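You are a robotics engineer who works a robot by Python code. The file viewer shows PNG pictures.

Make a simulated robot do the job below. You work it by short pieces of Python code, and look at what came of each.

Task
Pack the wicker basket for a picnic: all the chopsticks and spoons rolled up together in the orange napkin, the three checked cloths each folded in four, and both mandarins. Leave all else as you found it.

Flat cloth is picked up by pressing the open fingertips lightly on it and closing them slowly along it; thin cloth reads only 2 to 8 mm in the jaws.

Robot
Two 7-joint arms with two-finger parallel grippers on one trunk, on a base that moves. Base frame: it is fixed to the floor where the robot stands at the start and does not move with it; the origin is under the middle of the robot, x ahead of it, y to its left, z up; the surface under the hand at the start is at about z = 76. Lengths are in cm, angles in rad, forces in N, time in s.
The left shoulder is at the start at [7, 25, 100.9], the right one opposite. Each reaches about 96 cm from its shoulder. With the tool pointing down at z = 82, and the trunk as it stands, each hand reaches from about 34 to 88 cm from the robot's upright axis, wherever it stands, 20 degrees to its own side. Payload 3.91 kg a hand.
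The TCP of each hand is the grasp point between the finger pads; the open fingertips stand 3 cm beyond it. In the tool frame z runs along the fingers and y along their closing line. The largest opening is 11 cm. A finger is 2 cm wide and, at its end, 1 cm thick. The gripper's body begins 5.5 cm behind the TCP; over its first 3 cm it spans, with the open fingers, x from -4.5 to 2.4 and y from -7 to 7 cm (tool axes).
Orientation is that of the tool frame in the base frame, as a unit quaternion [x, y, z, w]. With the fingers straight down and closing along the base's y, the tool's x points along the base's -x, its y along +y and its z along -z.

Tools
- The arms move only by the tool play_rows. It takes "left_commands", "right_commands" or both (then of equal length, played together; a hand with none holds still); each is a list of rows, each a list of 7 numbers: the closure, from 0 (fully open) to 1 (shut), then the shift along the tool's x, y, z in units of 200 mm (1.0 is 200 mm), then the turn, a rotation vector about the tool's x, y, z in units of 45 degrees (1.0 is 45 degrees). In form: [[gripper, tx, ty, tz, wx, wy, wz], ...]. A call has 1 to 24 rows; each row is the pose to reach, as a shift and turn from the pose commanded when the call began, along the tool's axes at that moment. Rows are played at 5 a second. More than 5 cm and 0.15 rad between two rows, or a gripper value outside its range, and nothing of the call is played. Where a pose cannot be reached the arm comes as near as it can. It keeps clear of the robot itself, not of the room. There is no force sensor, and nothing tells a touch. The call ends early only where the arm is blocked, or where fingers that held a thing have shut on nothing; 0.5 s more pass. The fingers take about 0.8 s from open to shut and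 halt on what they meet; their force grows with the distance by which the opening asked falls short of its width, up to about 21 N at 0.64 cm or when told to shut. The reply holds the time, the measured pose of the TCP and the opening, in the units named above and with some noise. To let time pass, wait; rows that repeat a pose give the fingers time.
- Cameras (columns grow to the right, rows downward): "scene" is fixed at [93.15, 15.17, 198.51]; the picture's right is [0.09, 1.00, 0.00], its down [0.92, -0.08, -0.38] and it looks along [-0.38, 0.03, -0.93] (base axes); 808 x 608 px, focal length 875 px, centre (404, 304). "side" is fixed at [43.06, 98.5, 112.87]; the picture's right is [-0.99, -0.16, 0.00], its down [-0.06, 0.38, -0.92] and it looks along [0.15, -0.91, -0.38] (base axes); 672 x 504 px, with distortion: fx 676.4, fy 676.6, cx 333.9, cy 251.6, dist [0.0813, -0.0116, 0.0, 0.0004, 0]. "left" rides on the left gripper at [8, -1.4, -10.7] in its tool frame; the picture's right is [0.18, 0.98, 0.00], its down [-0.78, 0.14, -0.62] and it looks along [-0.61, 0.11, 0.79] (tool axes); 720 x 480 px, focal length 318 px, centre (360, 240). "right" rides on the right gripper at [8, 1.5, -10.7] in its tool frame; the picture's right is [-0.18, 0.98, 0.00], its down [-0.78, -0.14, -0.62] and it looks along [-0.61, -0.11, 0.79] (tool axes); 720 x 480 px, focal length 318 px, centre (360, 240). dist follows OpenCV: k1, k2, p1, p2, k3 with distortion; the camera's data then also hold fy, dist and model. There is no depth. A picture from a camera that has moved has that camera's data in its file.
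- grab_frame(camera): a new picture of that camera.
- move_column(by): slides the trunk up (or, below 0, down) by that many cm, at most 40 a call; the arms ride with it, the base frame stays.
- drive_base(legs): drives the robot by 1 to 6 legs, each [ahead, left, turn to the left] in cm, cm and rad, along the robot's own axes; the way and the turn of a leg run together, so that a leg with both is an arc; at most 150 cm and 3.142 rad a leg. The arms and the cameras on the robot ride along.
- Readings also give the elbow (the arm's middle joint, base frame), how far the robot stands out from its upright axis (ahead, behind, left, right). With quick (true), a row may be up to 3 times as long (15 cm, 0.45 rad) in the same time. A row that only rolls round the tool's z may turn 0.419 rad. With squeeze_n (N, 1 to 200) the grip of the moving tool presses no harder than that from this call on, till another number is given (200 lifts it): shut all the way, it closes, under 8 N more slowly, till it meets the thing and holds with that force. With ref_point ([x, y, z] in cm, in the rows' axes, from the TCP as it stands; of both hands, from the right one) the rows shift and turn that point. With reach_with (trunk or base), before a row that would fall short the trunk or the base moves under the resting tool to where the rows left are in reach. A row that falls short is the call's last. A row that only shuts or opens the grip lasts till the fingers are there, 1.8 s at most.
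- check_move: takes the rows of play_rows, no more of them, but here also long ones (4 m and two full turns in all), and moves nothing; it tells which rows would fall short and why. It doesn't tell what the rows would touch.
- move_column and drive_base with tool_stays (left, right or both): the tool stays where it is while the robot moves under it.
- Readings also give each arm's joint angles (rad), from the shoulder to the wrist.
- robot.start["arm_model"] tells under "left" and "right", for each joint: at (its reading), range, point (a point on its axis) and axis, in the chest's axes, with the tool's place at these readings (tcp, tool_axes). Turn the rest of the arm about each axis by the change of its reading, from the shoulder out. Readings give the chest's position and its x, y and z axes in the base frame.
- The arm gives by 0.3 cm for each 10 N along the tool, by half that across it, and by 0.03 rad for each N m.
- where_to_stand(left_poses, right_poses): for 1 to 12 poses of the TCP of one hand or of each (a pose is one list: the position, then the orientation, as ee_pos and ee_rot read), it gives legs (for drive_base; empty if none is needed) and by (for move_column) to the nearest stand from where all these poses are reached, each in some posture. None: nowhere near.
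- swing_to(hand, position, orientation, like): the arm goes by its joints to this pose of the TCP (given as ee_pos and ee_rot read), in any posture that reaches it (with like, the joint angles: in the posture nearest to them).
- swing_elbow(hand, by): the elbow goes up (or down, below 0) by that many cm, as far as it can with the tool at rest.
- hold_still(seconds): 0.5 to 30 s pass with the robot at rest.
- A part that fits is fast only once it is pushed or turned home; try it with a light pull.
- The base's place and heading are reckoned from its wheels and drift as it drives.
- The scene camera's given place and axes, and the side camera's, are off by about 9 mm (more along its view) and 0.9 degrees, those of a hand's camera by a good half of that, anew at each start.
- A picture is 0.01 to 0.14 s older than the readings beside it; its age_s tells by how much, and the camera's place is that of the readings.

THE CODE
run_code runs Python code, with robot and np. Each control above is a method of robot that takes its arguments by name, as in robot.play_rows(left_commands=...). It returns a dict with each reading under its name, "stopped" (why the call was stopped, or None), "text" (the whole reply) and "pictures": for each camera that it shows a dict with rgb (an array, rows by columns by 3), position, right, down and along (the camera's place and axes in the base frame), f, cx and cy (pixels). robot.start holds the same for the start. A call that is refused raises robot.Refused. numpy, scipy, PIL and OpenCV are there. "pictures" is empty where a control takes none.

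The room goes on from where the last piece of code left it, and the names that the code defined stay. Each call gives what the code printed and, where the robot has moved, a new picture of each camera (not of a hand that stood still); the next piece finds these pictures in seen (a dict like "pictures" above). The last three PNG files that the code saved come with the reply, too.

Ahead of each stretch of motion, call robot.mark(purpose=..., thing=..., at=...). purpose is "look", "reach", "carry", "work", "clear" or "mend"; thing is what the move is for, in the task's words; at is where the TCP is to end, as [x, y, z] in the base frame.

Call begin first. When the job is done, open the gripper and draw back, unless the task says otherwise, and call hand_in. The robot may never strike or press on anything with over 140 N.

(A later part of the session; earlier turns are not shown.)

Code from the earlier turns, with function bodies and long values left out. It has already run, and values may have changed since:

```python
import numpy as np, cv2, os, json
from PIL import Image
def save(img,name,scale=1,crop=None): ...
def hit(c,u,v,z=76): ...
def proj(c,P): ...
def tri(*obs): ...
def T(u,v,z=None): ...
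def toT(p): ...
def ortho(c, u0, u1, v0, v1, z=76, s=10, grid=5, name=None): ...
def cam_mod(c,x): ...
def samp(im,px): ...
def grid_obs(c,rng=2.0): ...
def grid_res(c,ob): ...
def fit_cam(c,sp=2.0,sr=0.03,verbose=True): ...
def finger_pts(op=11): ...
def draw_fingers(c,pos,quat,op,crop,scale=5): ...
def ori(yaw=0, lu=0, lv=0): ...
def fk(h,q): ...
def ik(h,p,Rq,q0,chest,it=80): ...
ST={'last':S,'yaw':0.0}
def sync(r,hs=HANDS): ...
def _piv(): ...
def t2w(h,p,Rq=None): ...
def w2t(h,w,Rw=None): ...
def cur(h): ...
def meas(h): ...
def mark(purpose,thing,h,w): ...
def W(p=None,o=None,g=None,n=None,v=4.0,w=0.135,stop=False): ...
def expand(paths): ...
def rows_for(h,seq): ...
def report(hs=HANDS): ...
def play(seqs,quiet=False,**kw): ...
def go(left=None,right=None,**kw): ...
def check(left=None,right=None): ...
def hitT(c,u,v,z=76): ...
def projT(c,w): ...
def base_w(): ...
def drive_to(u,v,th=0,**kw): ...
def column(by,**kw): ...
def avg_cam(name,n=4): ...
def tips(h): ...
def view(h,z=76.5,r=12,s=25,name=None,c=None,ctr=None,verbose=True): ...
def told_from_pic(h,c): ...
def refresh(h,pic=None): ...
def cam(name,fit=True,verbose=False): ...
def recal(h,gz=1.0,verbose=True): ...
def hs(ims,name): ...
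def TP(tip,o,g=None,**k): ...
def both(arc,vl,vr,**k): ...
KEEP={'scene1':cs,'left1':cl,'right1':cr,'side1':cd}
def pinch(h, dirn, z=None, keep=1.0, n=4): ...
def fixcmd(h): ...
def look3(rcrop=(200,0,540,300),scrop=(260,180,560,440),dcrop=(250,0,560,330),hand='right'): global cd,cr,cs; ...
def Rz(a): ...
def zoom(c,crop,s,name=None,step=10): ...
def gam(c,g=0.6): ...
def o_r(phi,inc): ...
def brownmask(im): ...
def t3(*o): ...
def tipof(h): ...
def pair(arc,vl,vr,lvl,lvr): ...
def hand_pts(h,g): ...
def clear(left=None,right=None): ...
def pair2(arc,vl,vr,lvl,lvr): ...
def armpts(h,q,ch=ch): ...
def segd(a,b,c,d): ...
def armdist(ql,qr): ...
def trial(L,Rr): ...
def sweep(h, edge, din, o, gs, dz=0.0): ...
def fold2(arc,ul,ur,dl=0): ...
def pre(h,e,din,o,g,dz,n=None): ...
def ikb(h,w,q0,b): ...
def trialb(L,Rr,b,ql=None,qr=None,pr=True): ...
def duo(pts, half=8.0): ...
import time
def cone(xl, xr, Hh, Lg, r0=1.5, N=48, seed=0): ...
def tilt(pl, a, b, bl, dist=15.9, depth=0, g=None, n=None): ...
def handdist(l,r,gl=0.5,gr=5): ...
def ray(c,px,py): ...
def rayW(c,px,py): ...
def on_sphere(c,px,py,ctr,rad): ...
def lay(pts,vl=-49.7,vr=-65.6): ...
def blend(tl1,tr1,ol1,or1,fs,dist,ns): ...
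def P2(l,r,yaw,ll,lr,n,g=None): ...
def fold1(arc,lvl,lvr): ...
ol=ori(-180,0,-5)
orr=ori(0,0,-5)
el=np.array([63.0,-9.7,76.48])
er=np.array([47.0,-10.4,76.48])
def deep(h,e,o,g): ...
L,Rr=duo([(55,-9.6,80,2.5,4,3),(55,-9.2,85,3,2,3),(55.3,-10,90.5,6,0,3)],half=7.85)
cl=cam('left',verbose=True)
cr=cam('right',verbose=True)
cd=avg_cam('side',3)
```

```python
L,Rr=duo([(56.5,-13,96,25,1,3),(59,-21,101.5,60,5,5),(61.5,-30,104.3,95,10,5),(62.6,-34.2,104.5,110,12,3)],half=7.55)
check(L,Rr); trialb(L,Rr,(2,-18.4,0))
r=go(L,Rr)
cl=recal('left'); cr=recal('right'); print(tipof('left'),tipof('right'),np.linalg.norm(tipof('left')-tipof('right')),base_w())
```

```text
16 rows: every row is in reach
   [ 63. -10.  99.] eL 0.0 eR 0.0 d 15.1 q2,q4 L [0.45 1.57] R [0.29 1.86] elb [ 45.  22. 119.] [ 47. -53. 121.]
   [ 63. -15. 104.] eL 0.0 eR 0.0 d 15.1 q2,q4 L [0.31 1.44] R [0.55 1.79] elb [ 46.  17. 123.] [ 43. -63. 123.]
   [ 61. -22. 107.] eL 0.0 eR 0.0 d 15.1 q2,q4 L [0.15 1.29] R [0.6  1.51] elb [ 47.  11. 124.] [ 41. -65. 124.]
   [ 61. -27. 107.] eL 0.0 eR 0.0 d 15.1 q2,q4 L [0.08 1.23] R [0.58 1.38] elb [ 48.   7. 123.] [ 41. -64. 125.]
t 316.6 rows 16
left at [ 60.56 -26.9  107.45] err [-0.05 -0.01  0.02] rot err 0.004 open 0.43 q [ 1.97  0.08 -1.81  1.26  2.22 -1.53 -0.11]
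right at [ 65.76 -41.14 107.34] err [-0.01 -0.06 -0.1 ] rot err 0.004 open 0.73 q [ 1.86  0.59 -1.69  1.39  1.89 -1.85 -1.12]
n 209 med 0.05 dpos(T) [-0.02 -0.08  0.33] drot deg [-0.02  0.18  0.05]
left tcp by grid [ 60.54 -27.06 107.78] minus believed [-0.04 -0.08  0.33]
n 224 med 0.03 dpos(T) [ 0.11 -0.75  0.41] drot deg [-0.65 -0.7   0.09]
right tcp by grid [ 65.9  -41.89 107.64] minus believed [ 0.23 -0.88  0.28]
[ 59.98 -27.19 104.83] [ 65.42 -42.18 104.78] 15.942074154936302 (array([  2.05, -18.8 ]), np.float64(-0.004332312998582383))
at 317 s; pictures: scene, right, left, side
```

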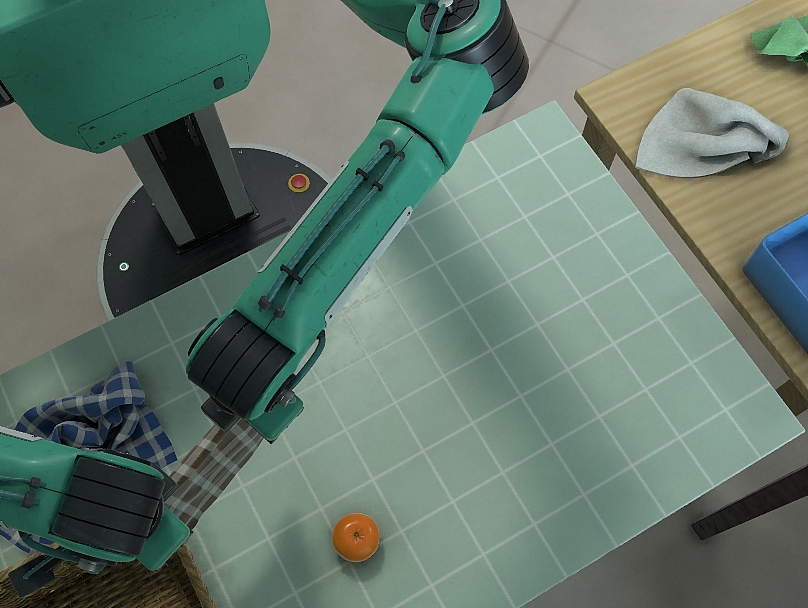

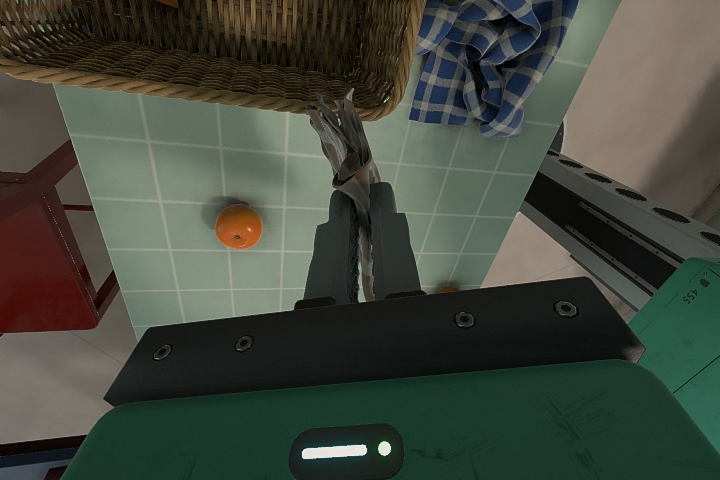

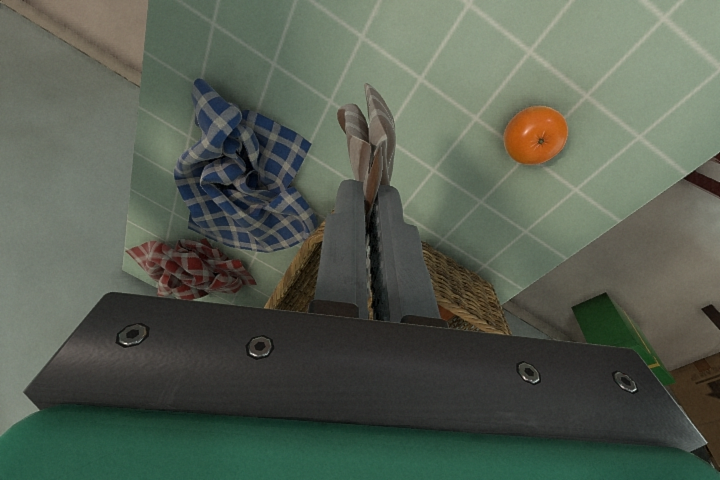

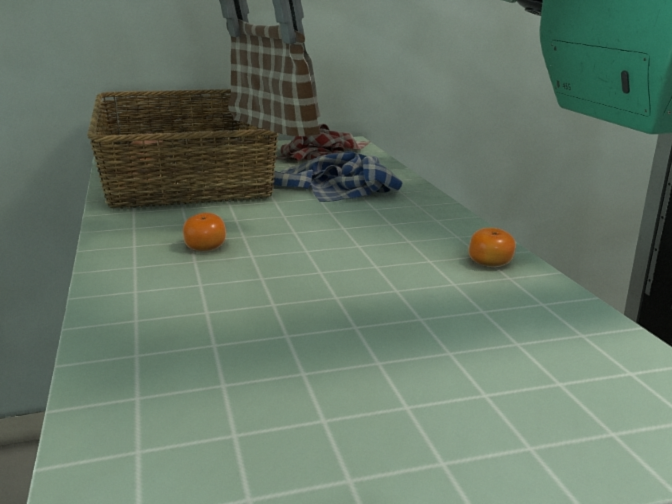

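```python
mark('carry','brown checked cloth','right',[64,-65.5,107.5])
r=drive_to(12,-22,np.radians(-20)); print(r['text'])
cl=recal('left'); cr=recal('right'); print(tipof('left'),tipof('right'),np.linalg.norm(tipof('left')-tipof('right')),base_w(),cl.get('rot_err'),cr.get('rot_err'))
def elbow(h): return t2w(h,np.array(ST['last'][h+'_elbow']))
print(elbow('right'))
```

```text
stopped None t 318.4 base (array([ 11.5 , -22.37]), np.float64(-0.34933231299858236))
time_s: 318.4
left_ee_pos: [78.15, -17.59, 107.89]
left_ee_rot: [0.529, 0.842, -0.086, -0.055]
left_opening: 0.43
left_joint angles: [1.976, 0.077, -1.81, 1.262, 2.217, -1.532, -0.103]
left_elbow: [60.59, 14.72, 128.1]
right_ee_pos: [84.81, -31.52, 107.53]
right_ee_rot: [0.843, -0.528, -0.056, 0.089]
right_opening: 0.73
right_joint angles: [1.864, 0.592, -1.686, 1.389, 1.888, -1.85, -1.119]
right_elbow: [63.21, -57.1, 122.4]
trunk travel left (down, up): [-56.2, 37.8]
robot x, y, heading: [19.06, -15.61, 0.087]
stands out: [74.0, 29.0, 34.0, 53.0]
chest position: [19.6, -15.26, 112.7]
chest axes: [[0.9957, 0.0924, -0.0033], [-0.0924, 0.9957, -0.0003], [0.0033, 0.0006, 1.0]]
n 45 med 0.03 dpos(T) [-0.02 -0.38  0.05] drot deg [-0.01  0.07  0.06]
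left tcp by grid [ 64.09 -49.39 107.98] minus believed [-0.03 -0.38  0.05]
n 76 med 0.03 dpos(T) [-0.21 -0.38  0.04] drot deg [-0.75 -0.41  0.04]
right tcp by grid [ 64.46 -65.51 107.57] minus believed [-0.13 -0.52 -0.08]
[ 63.44 -49.27 105.06] [ 63.73 -65.35 104.87] 16.083183692838276 (array([ 11.42, -22.82]), np.float64(-0.34933231299858236)) [-0.01  0.07  0.06] [-0.75 -0.41  0.04]
[ 33.97 -79.4  122.68]
at 319 s; pictures: scene, right, left, side
```

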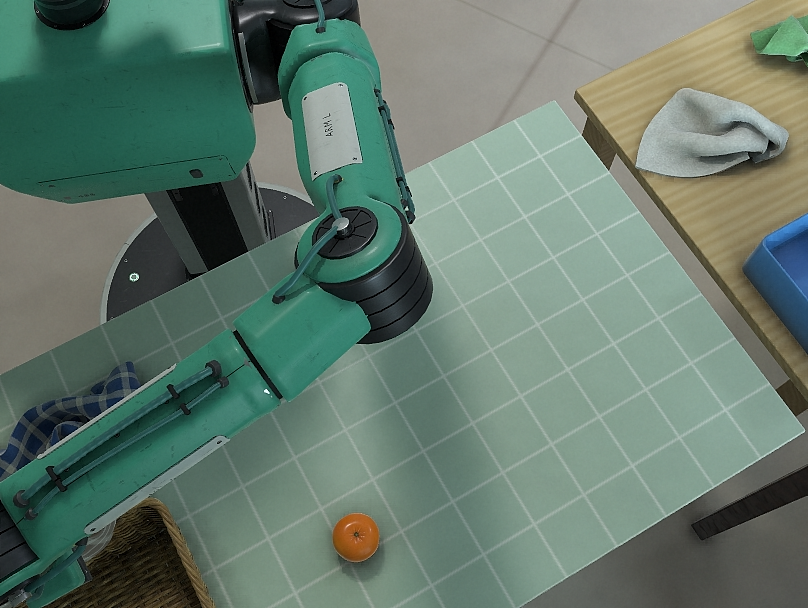

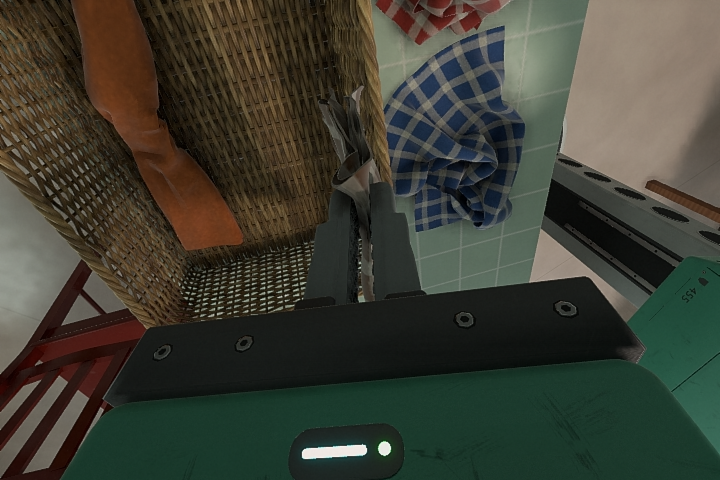

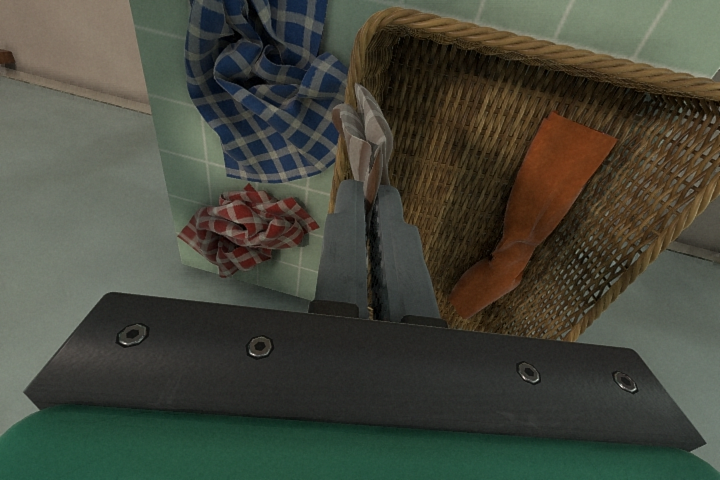

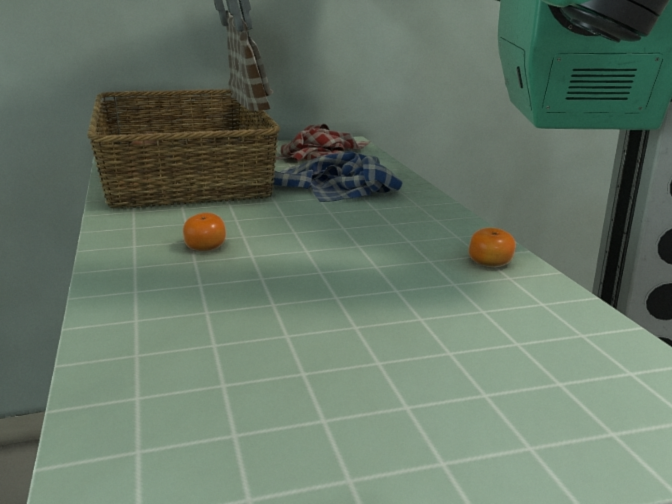

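```python
time.sleep(1.5)
cl=avg_cam('left',6); cr=avg_cam('right',6); KEEP['cl_b']=cl; KEEP['cr_b']=cr
hs([ortho(gam(cl,.8),56,92,-88,-42,z=77.5,s=15,grid=2),ortho(gam(cr,.8),56,92,-88,-42,z=77.5,s=15,grid=2)],'o.png')
hs([zoom(gam(cl,.75),(165,150,345,300),5,step=20),zoom(gam(cr,.75),(370,0,550,150),5,step=20)],'b.png')
save(avg_cam('side',2)['rgb'],'a.png',3,(170,0,420,220))
```

```text
at 320 s; pictures: o.png, b.png, a.png
```

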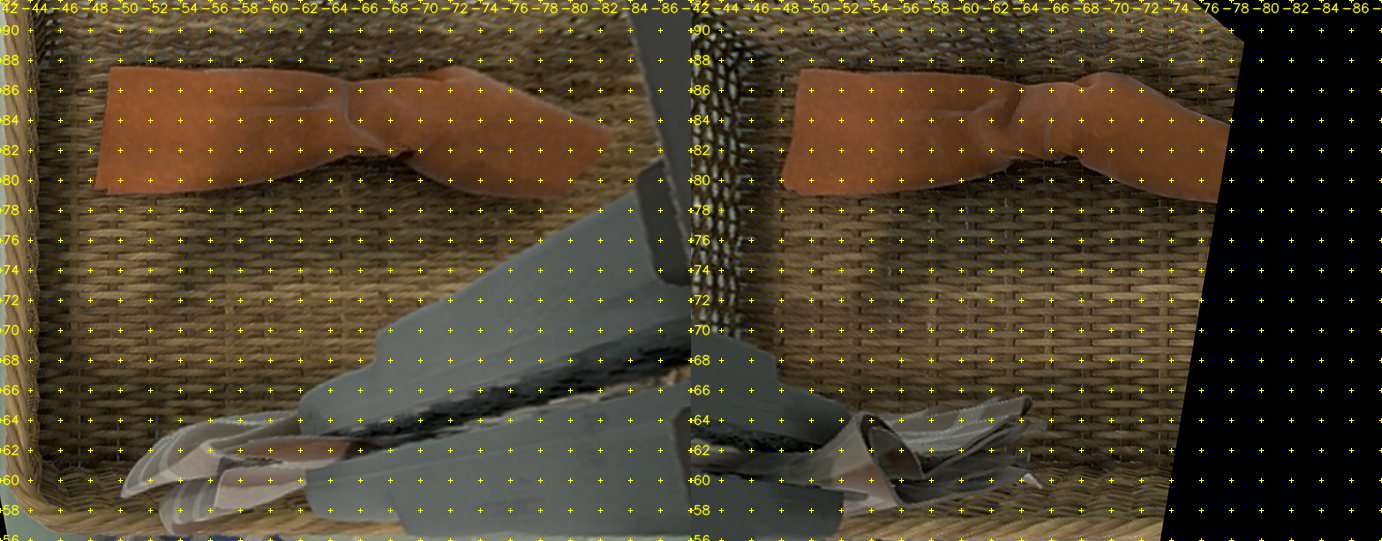

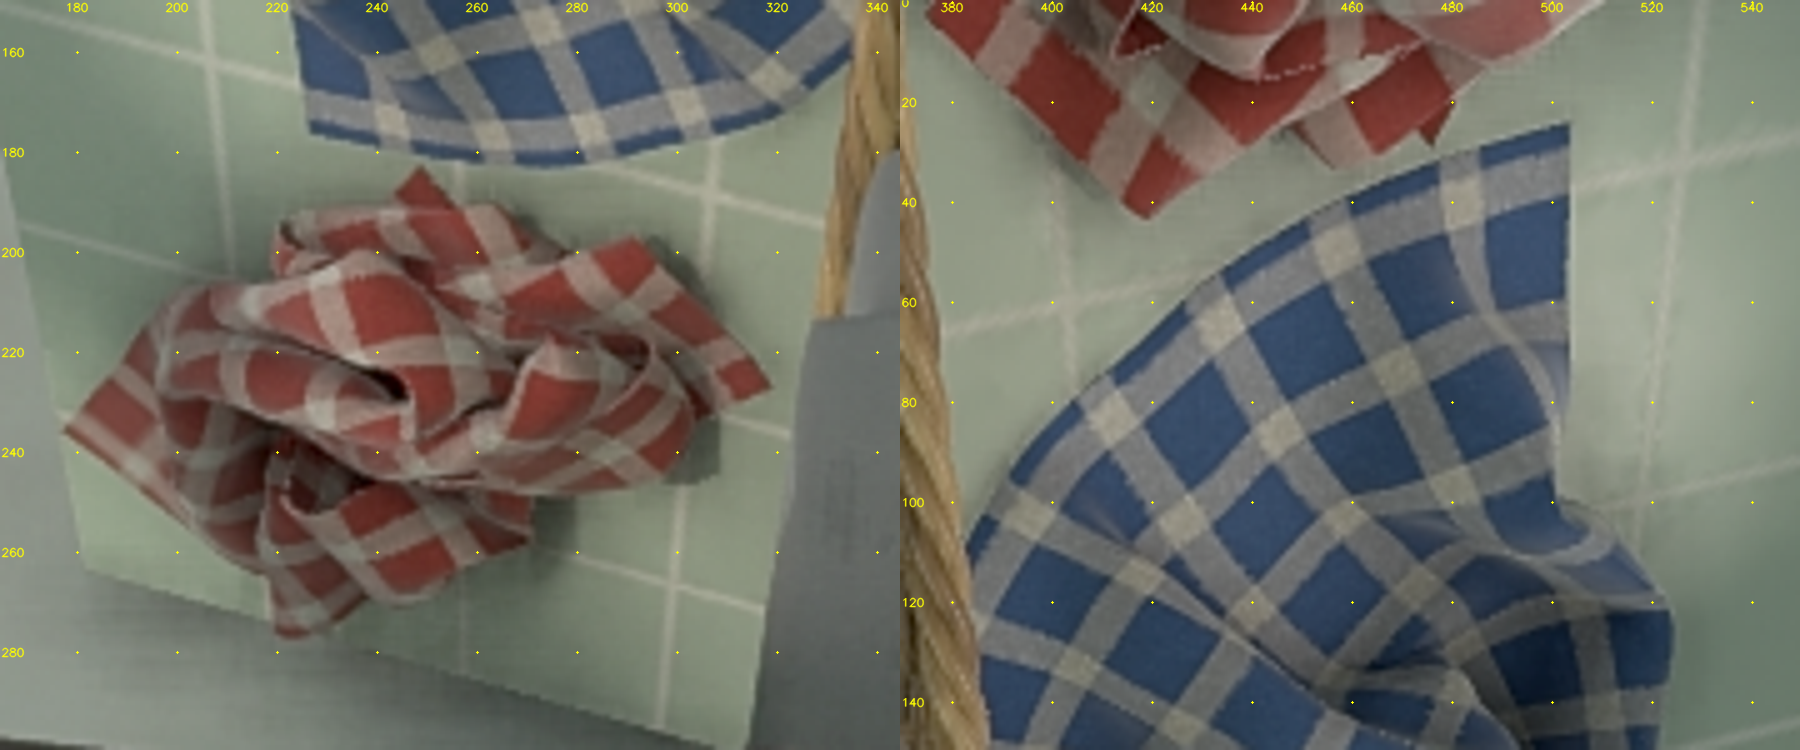

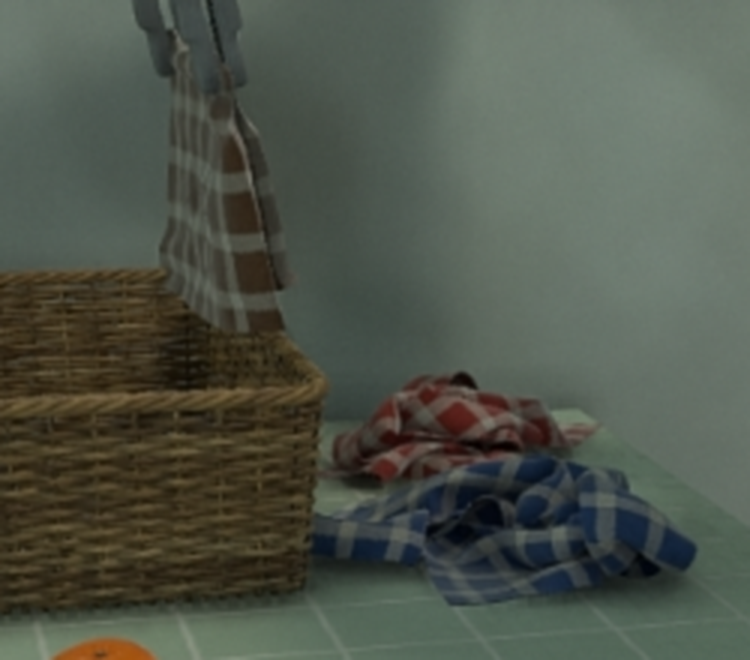

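```python
cd=cam('side'); print(t3((cd,265.5,96),(cl,335,108)),t3((cd,264,110),(cl,357,85)))
def BS(): b,a=base_w(); return (b[0],b[1],np.degrees(a),ST['last']['chest position'][2])
def layp(pts,vl,vr,dz=0):
    L=[];Rr=[]
    for p in pts:
        u,z,lu,n=p[:4]; g=p[4] if len(p)>4 else None
        L.append(TP([u,vl,z+dz],ori(-90,lu),g,n=n)); Rr.append(TP([u,vr,z+dz],ori(90,lu),g,n=n))
    return L,Rr
L,Rr=layp([(66.5,101,12,2),(66.6,94,12,2),(66.2,89.6,12,2),(68.6,86.8,14,2),(72,83,18,2),(74.1,79.8,20,2),(74.5,78.7,20,1)],-50.3,-66.2)
check(L,Rr); clear(L,Rr); trialb(L,Rr,BS())
```

```text
(array([ 59.7 , -49.09,  93.76]), [0.66, 0.66]) (array([ 60.48, -47.64,  91.52]), [0.48, 0.48])
13 rows: every row is in reach
left tips over table 2.4 body 8.4 mandarin 18.7 basket 2.7
right tips over table 2.4 body 8.4 mandarin 36.0 basket 3.5
   [ 67. -50. 104.] eL 0.0 eR 0.0 d 15.9 q2,q4 L [0.09 1.16] R [0.51 1.25] elb [ 64. -14. 120.] [ 36. -77. 122.]
   [ 67. -50.  97.] eL 0.0 eR 0.0 d 15.9 q2,q4 L [0.1  1.19] R [0.52 1.28] elb [ 65. -14. 115.] [ 36. -78. 118.]
   [ 67. -50.  93.] eL 0.0 eR 0.0 d 15.9 q2,q4 L [0.1  1.21] R [0.54 1.29] elb [ 65. -14. 113.] [ 36. -79. 115.]
   [ 69. -50.  90.] eL 0.0 eR 0.0 d 15.9 q2,q4 L [0.08 1.09] R [0.45 1.14] elb [ 64. -15. 110.] [ 39. -76. 113.]
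   [ 73. -50.  86.] eL 0.0 eR 0.0 d 15.9 q2,q4 L [0.01 0.85] R [0.29 0.83] elb [ 63. -17. 107.] [ 43. -71. 110.]
   [ 75. -50.  83.] eL 0.0 eR 0.0 d 15.9 q2,q4 L [-0.06  0.63] R [0.14 0.53] elb [ 62. -19. 105.] [ 45. -66. 107.]
   [ 76. -50.  82.] eL 0.0 eR 0.0 d 15.9 q2,q4 L [-0.08  0.58] R [0.11 0.46] elb [ 61. -20. 104.] [ 46. -64. 106.]
at 320 s; pictures: scene, side
```

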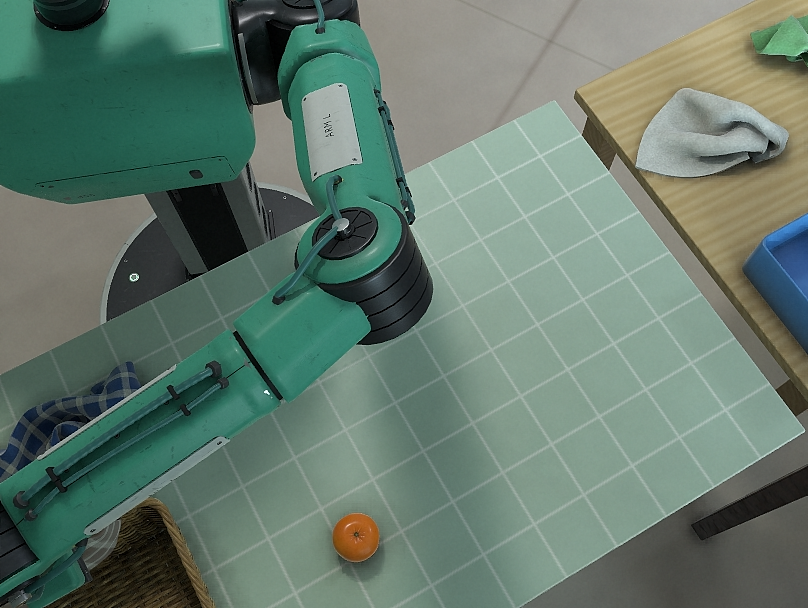

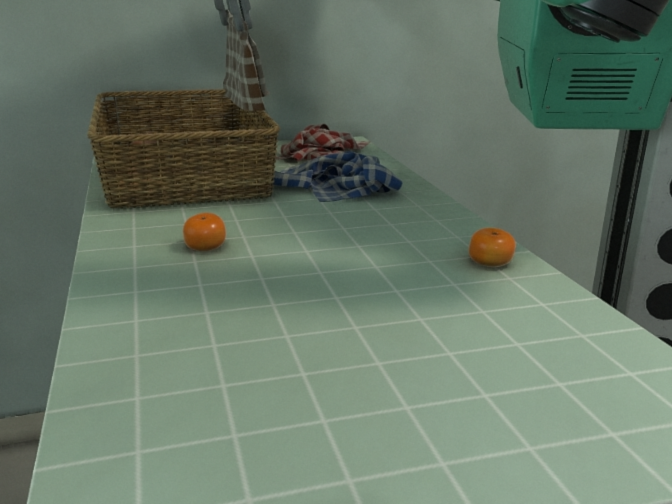

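```python
cr=cam('right'); cl=cam('left')
for px in [(323,90),(358,90)]: print('right',on_sphere(cr,*px,tipof('right'),12.3)[1])
print(tipof('left'),tipof('right'))
hs([zoom(gam(cl,.75),(300,60,420,220),5,step=20),zoom(gam(cr,.75),(300,60,420,220),5,step=20)],'b.png')
```

```text
right [ 63.89 -68.75  93.05]
right [ 61.32 -68.23  93.16]
[ 63.44 -49.27 105.06] [ 63.73 -65.35 104.87]
at 320 s; pictures: b.png
```

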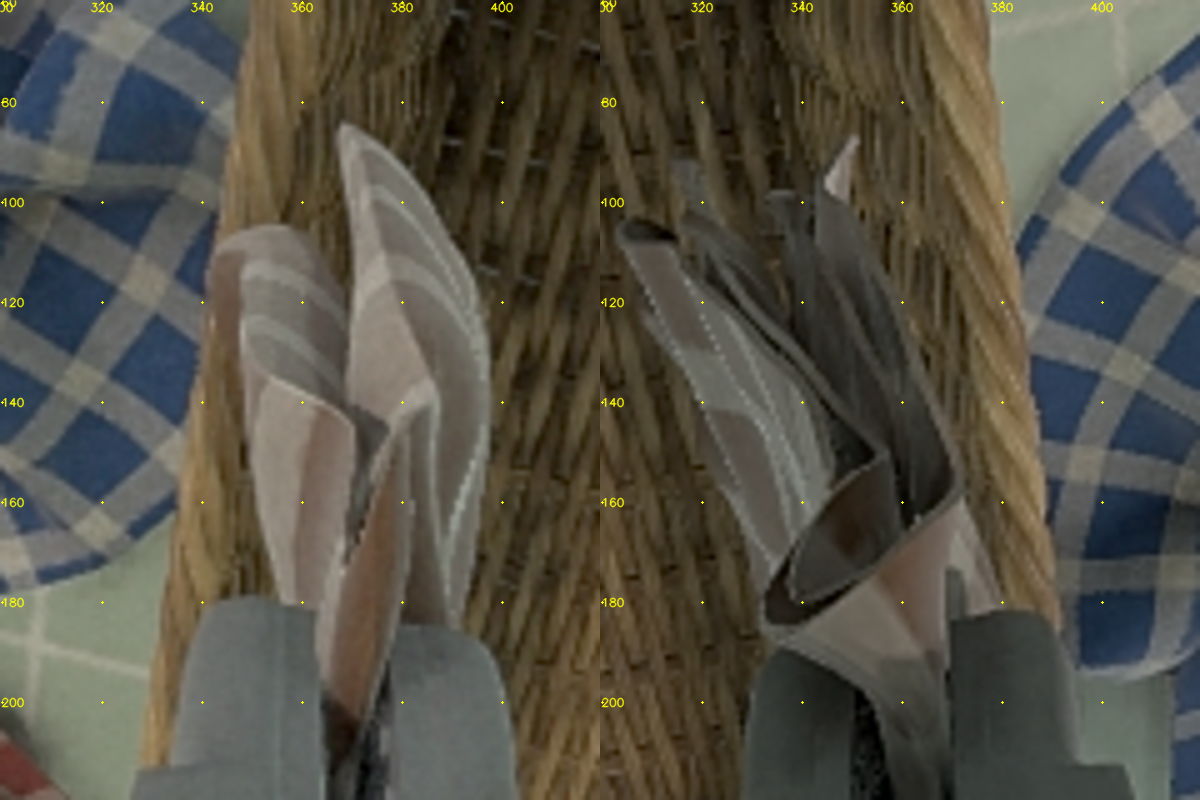

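```python
def layq(pts,vl,vr,dz=0):
    L=[];Rr=[]
    for p in pts:
        ul,ur,z,lu,n=p[:5]; g=p[5] if len(p)>5 else None
        L.append(TP([ul,vl,z+dz],ori(-90,lu),g,n=n)); Rr.append(TP([ur,vr,z+dz],ori(90,lu),g,n=n))
    return L,Rr
L,Rr=layq([(65.6,64.6,102,12,2),(65.6,64.4,96,12,3),(64.6,63.2,91,13,3),(67.6,66.4,88.4,14,2),(70.8,70,85.4,16,2),(73.2,72.8,82,18,2),(74.5,74.4,79.2,19,2)],-50.3,-66.1)
check(L,Rr); trialb(L[1:3],Rr[1:3],BS())
mark('carry','brown checked cloth','right',Rr[-1]['p'])
r=go(L,Rr); print(elbow('right'))
cl=cam('left',verbose=True); cr=cam('right',verbose=True)
hs([zoom(gam(cl,.7),(120,0,520,300),2,step=40),zoom(gam(cr,.7),(240,0,640,300),2,step=40)],'b.png')
```

```text
16 rows: every row is in reach
   [ 66. -50.  99.] eL 0.0 eR 0.0 d 15.8 q2,q4 L [0.1  1.22] R [0.57 1.37] elb [ 65. -14. 117.] [ 34. -79. 119.]
   [ 65. -50.  94.] eL 0.0 eR 0.0 d 15.9 q2,q4 L [0.1  1.25] R [0.6  1.41] elb [ 65. -14. 113.] [ 34. -80. 116.]
t 324.1 rows 16
left at [ 75.71 -50.47  81.88] err [ 0.23 -0.17 -0.15] rot err 0.003 open 0.43 q [ 1.5  -0.11 -1.94  0.61  2.11 -1.48 -0.58]
right at [ 75.63 -66.26  81.9 ] err [ 0.25 -0.16 -0.14] rot err 0.003 open 0.73 q [ 1.47  0.19 -1.8   0.63  1.74 -1.67 -1.48]
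[ 45.18 -67.39 108.35]
no grid
no grid
at 324 s; pictures: scene, right, left, side, b.png
```

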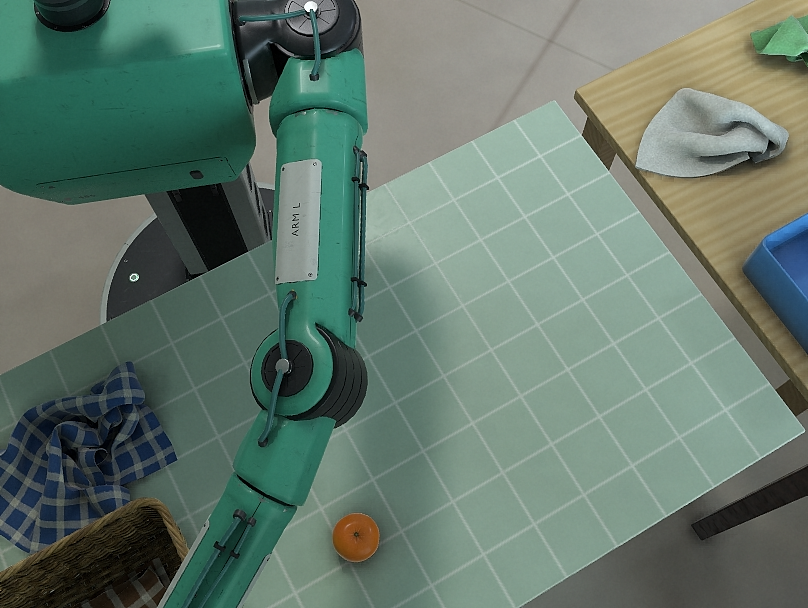

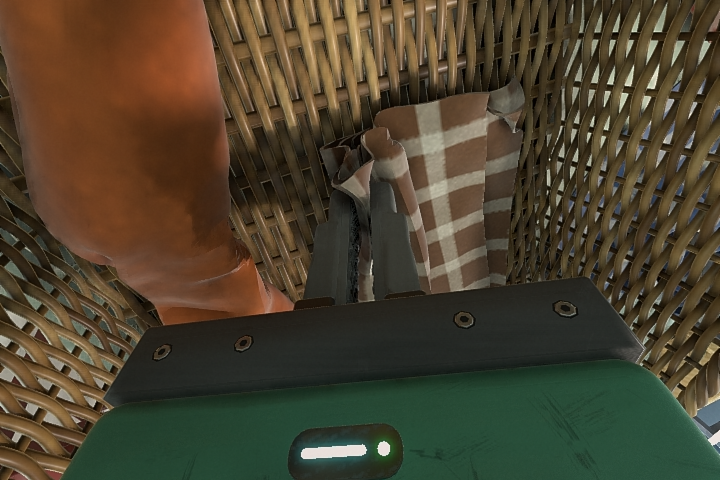

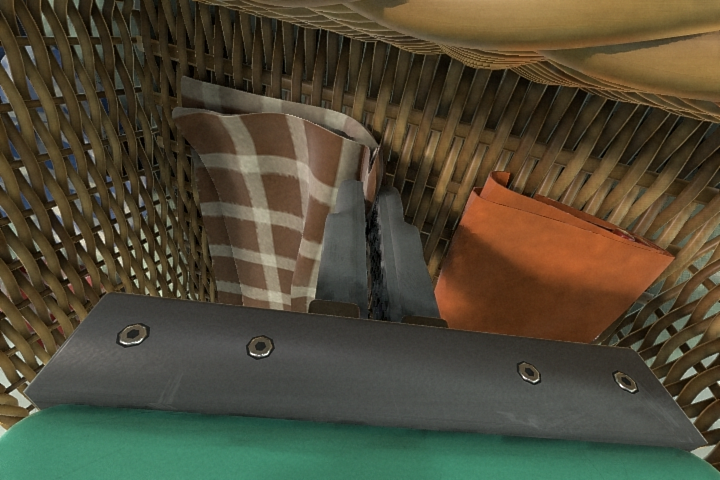

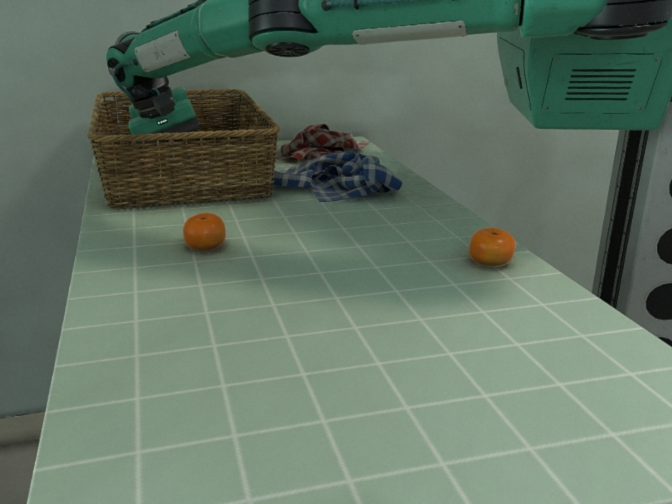

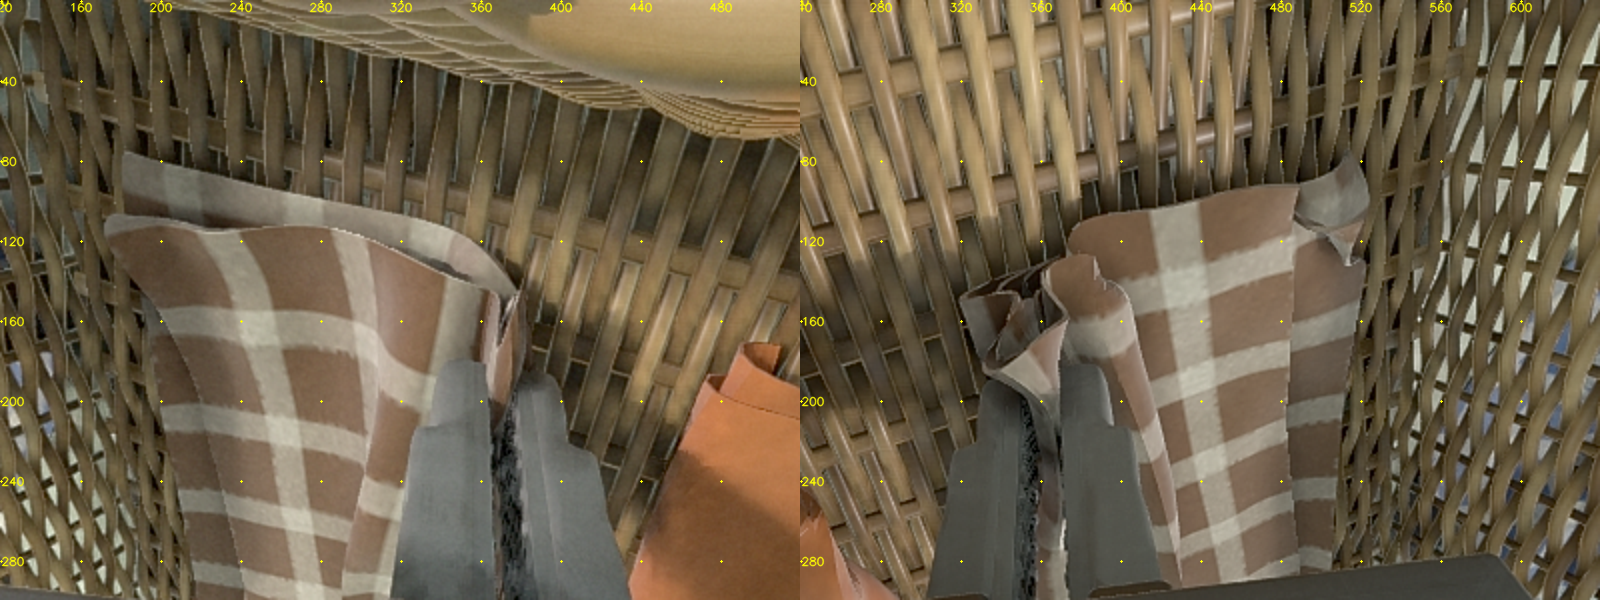

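```python
hs([ortho(gam(cl,.8),58,84,-60,-43,z=77.3,s=28,grid=2),ortho(gam(cr,.8),58,84,-73,-56,z=77.3,s=28,grid=2)],'o.png')
r=ST['last']; print(r['text'])
```

```text
time_s: 324.1
left_ee_pos: [89.22, -13.76, 81.78]
left_ee_rot: [0.53, 0.831, -0.139, -0.09]
left_opening: 0.43
left_joint angles: [1.501, -0.108, -1.937, 0.611, 2.112, -1.484, -0.581]
left_elbow: [63.7, 7.7, 109.2]
right_ee_pos: [95.41, -27.59, 81.62]
right_ee_rot: [0.832, -0.53, -0.089, 0.138]
right_opening: 0.73
right_joint angles: [1.468, 0.188, -1.799, 0.63, 1.742, -1.667, -1.48]
right_elbow: [68.29, -41.48, 108.07]
left joints allow a turn about the tool's z of: [2.443, -3.665]
right joints allow a turn about the tool's z of: [4.538, -1.396]
trunk travel left (down, up): [-56.2, 37.8]
robot x, y, heading: [19.08, -15.61, 0.087]
stands out: [87.0, 29.0, 32.0, 38.0]
chest position: [19.84, -15.37, 112.67]
chest axes: [[0.9957, 0.0926, -0.0053], [-0.0926, 0.9957, 0.0006], [0.0053, -0.0002, 1.0]]
at 324 s; pictures: o.png
```

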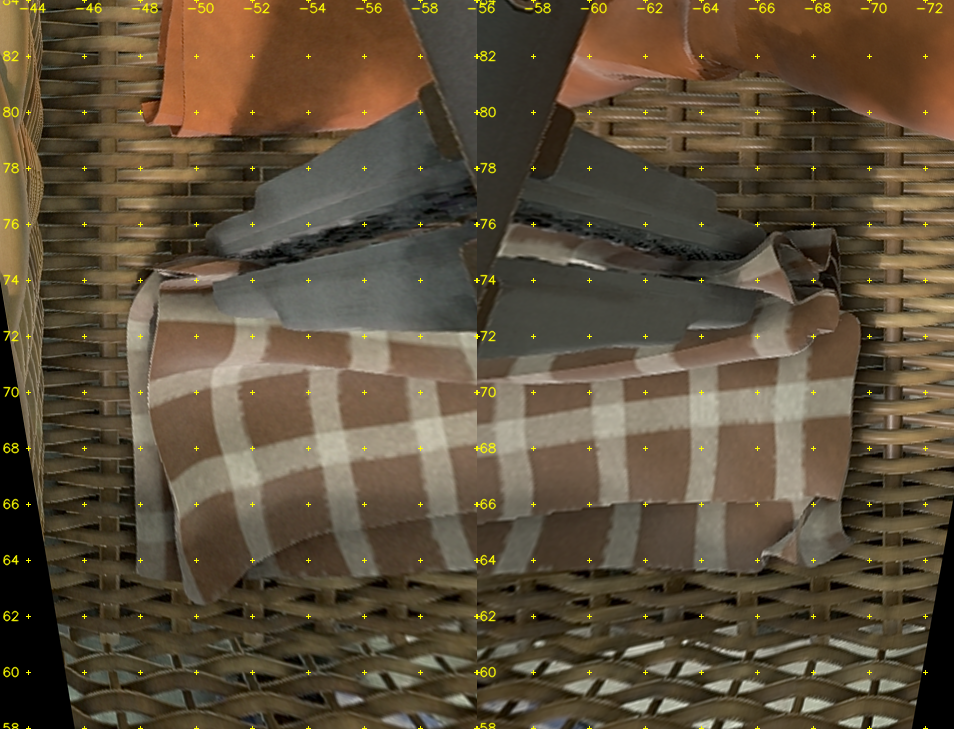

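```python
L,Rr=layq([(76.4,76.7,79.2,14,3),(77.2,77.5,79.7,10,2,2.0),(78.4,78.6,80.6,7,2,2.4),(77.8,78,85,5,2,2.6),(75,75,93,3,2,2.8)],-50.3,-66.1)
check(L,Rr); clear(L,Rr); trialb(L,Rr,BS())
```

```text
12 rows: every row is in reach
left tips over table 2.9 body 9.3 mandarin 19.2 basket 2.7
right tips over table 2.9 body 9.3 mandarin 36.0 basket 2.5
   [ 77. -50.  82.] eL 0.0 eR 0.0 d 15.8 q2,q4 L [-0.06  0.63] R [0.12 0.49] elb [ 62. -20. 105.] [ 45. -65. 106.]
   [ 78. -50.  83.] eL 0.0 eR 0.0 d 15.8 q2,q4 L [-0.04  0.69] R [0.17 0.59] elb [ 62. -19. 105.] [ 45. -67. 106.]
   [ 79. -50.  84.] eL 0.0 eR 0.0 d 15.8 q2,q4 L [-0.04  0.7 ] R [0.18 0.61] elb [ 62. -19. 106.] [ 44. -67. 107.]
   [ 78. -50.  88.] eL 0.0 eR 0.0 d 15.8 q2,q4 L [0.01 0.82] R [0.26 0.77] elb [ 63. -17. 109.] [ 43. -70. 109.]
   [ 75. -50.  96.] eL 0.0 eR 0.0 d 15.8 q2,q4 L [0.06 1.01] R [0.39 1.03] elb [ 64. -15. 115.] [ 40. -74. 115.]
at 324 s; pictures: scene, side
```

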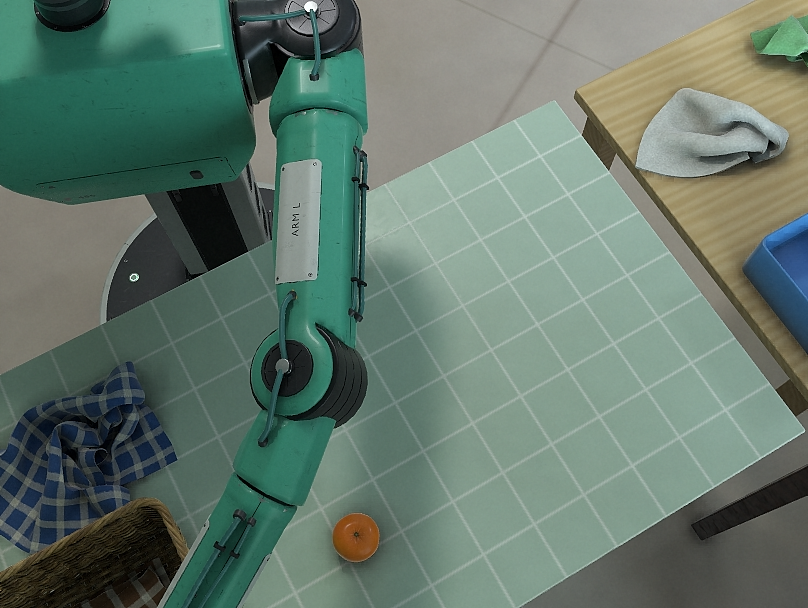

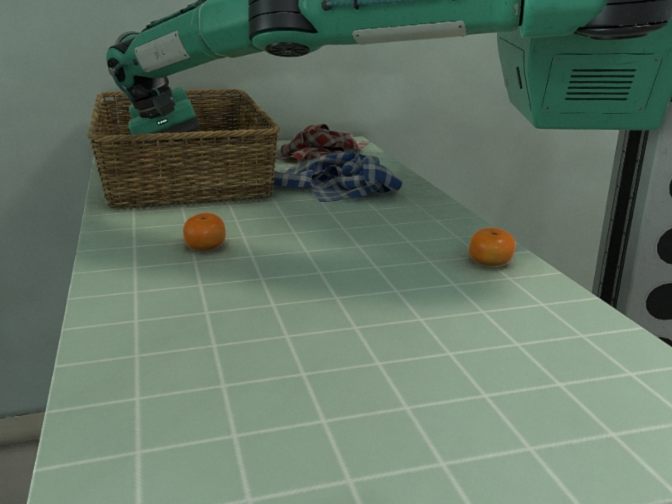

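```python
mark('clear','brown checked cloth','right',Rr[3]['p'])
r=go(L[:4],Rr[:4])
cl=cam('left',verbose=True); cr=cam('right',verbose=True)
hs([ortho(gam(cl,.8),58,88,-64,-43,z=77.5,s=26,grid=2),ortho(gam(cr,.8),58,88,-75,-52,z=77.5,s=26,grid=2)],'o.png')
```

```text
t 327.1 rows 9
left at [ 78.19 -50.45  87.88] err [ 0.13 -0.15 -0.1 ] rot err 0.005 open 2.54 q [ 1.66 -0.05 -2.    0.81  2.02 -1.36 -0.45]
right at [ 78.36 -66.22  87.92] err [ 0.1  -0.12 -0.07] rot err 0.002 open 2.44 q [ 1.57  0.3  -1.78  0.85  1.72 -1.5  -1.37]
no grid
no grid
at 327 s; pictures: scene, right, left, side, o.png
```

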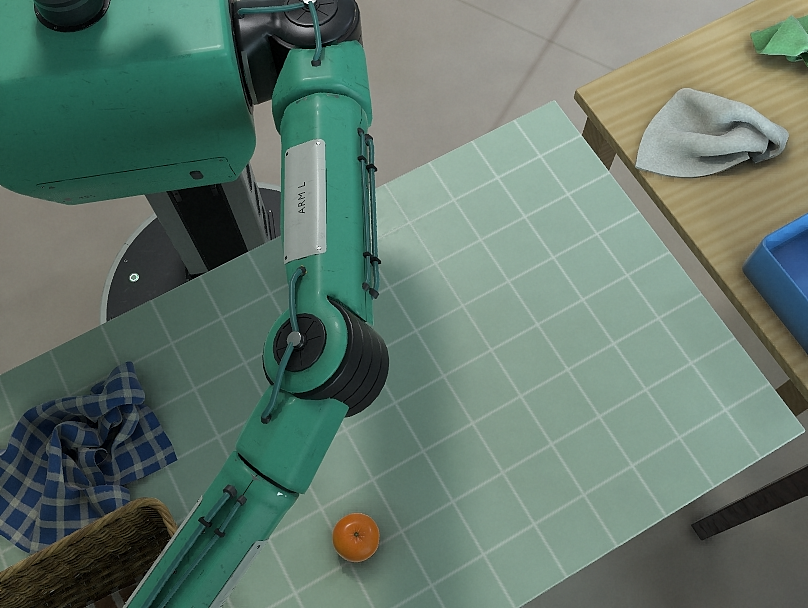

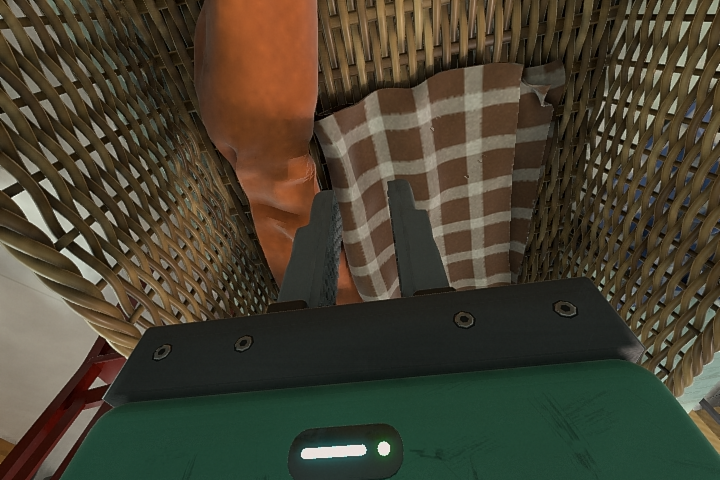

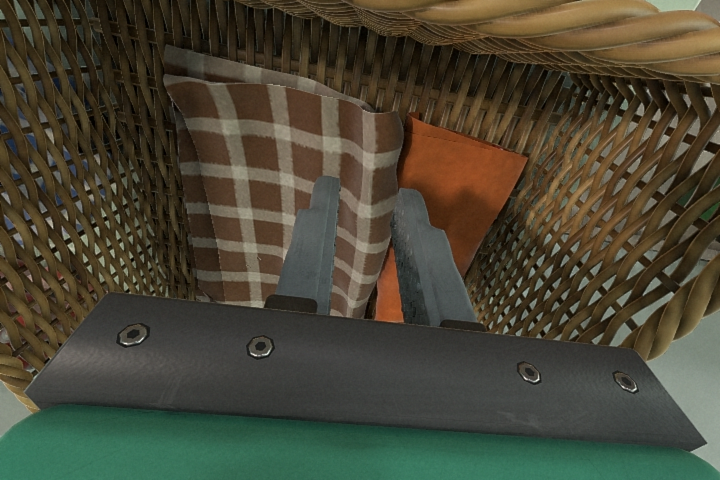

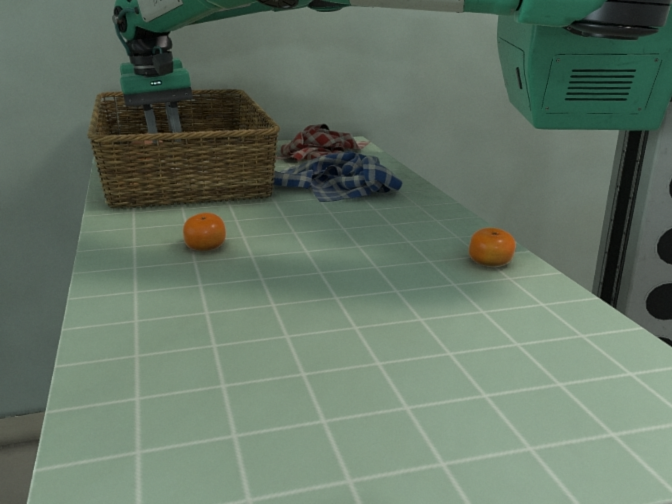

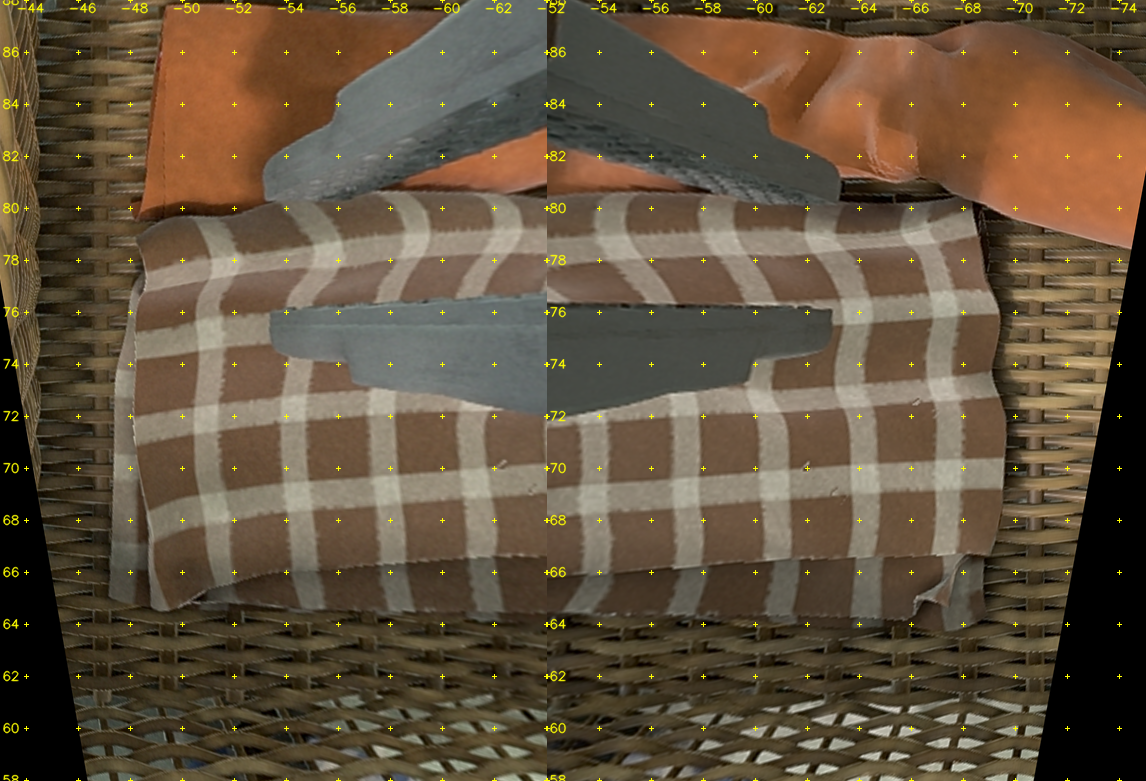

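```python
a=ortho(gam(KEEP['cl_b'],.75),27,62,-92,-36,z=76.6,s=17,grid=5); b=ortho(gam(KEEP['cr_b'],.75),27,62,-92,-36,z=76.6,s=17,grid=5)
Image.fromarray(np.vstack([a,b])).save('o.png')
save(gam(KEEP['cr_blue'],.7)['rgb'],'b.png',3,(0,0,400,260))
cs=avg_cam('scene',8); zoom(gam(cs,.7),(0,350,200,570),5,'c.png',step=20);
```

```text
at 327 s; pictures: o.png, b.png, c.png
```

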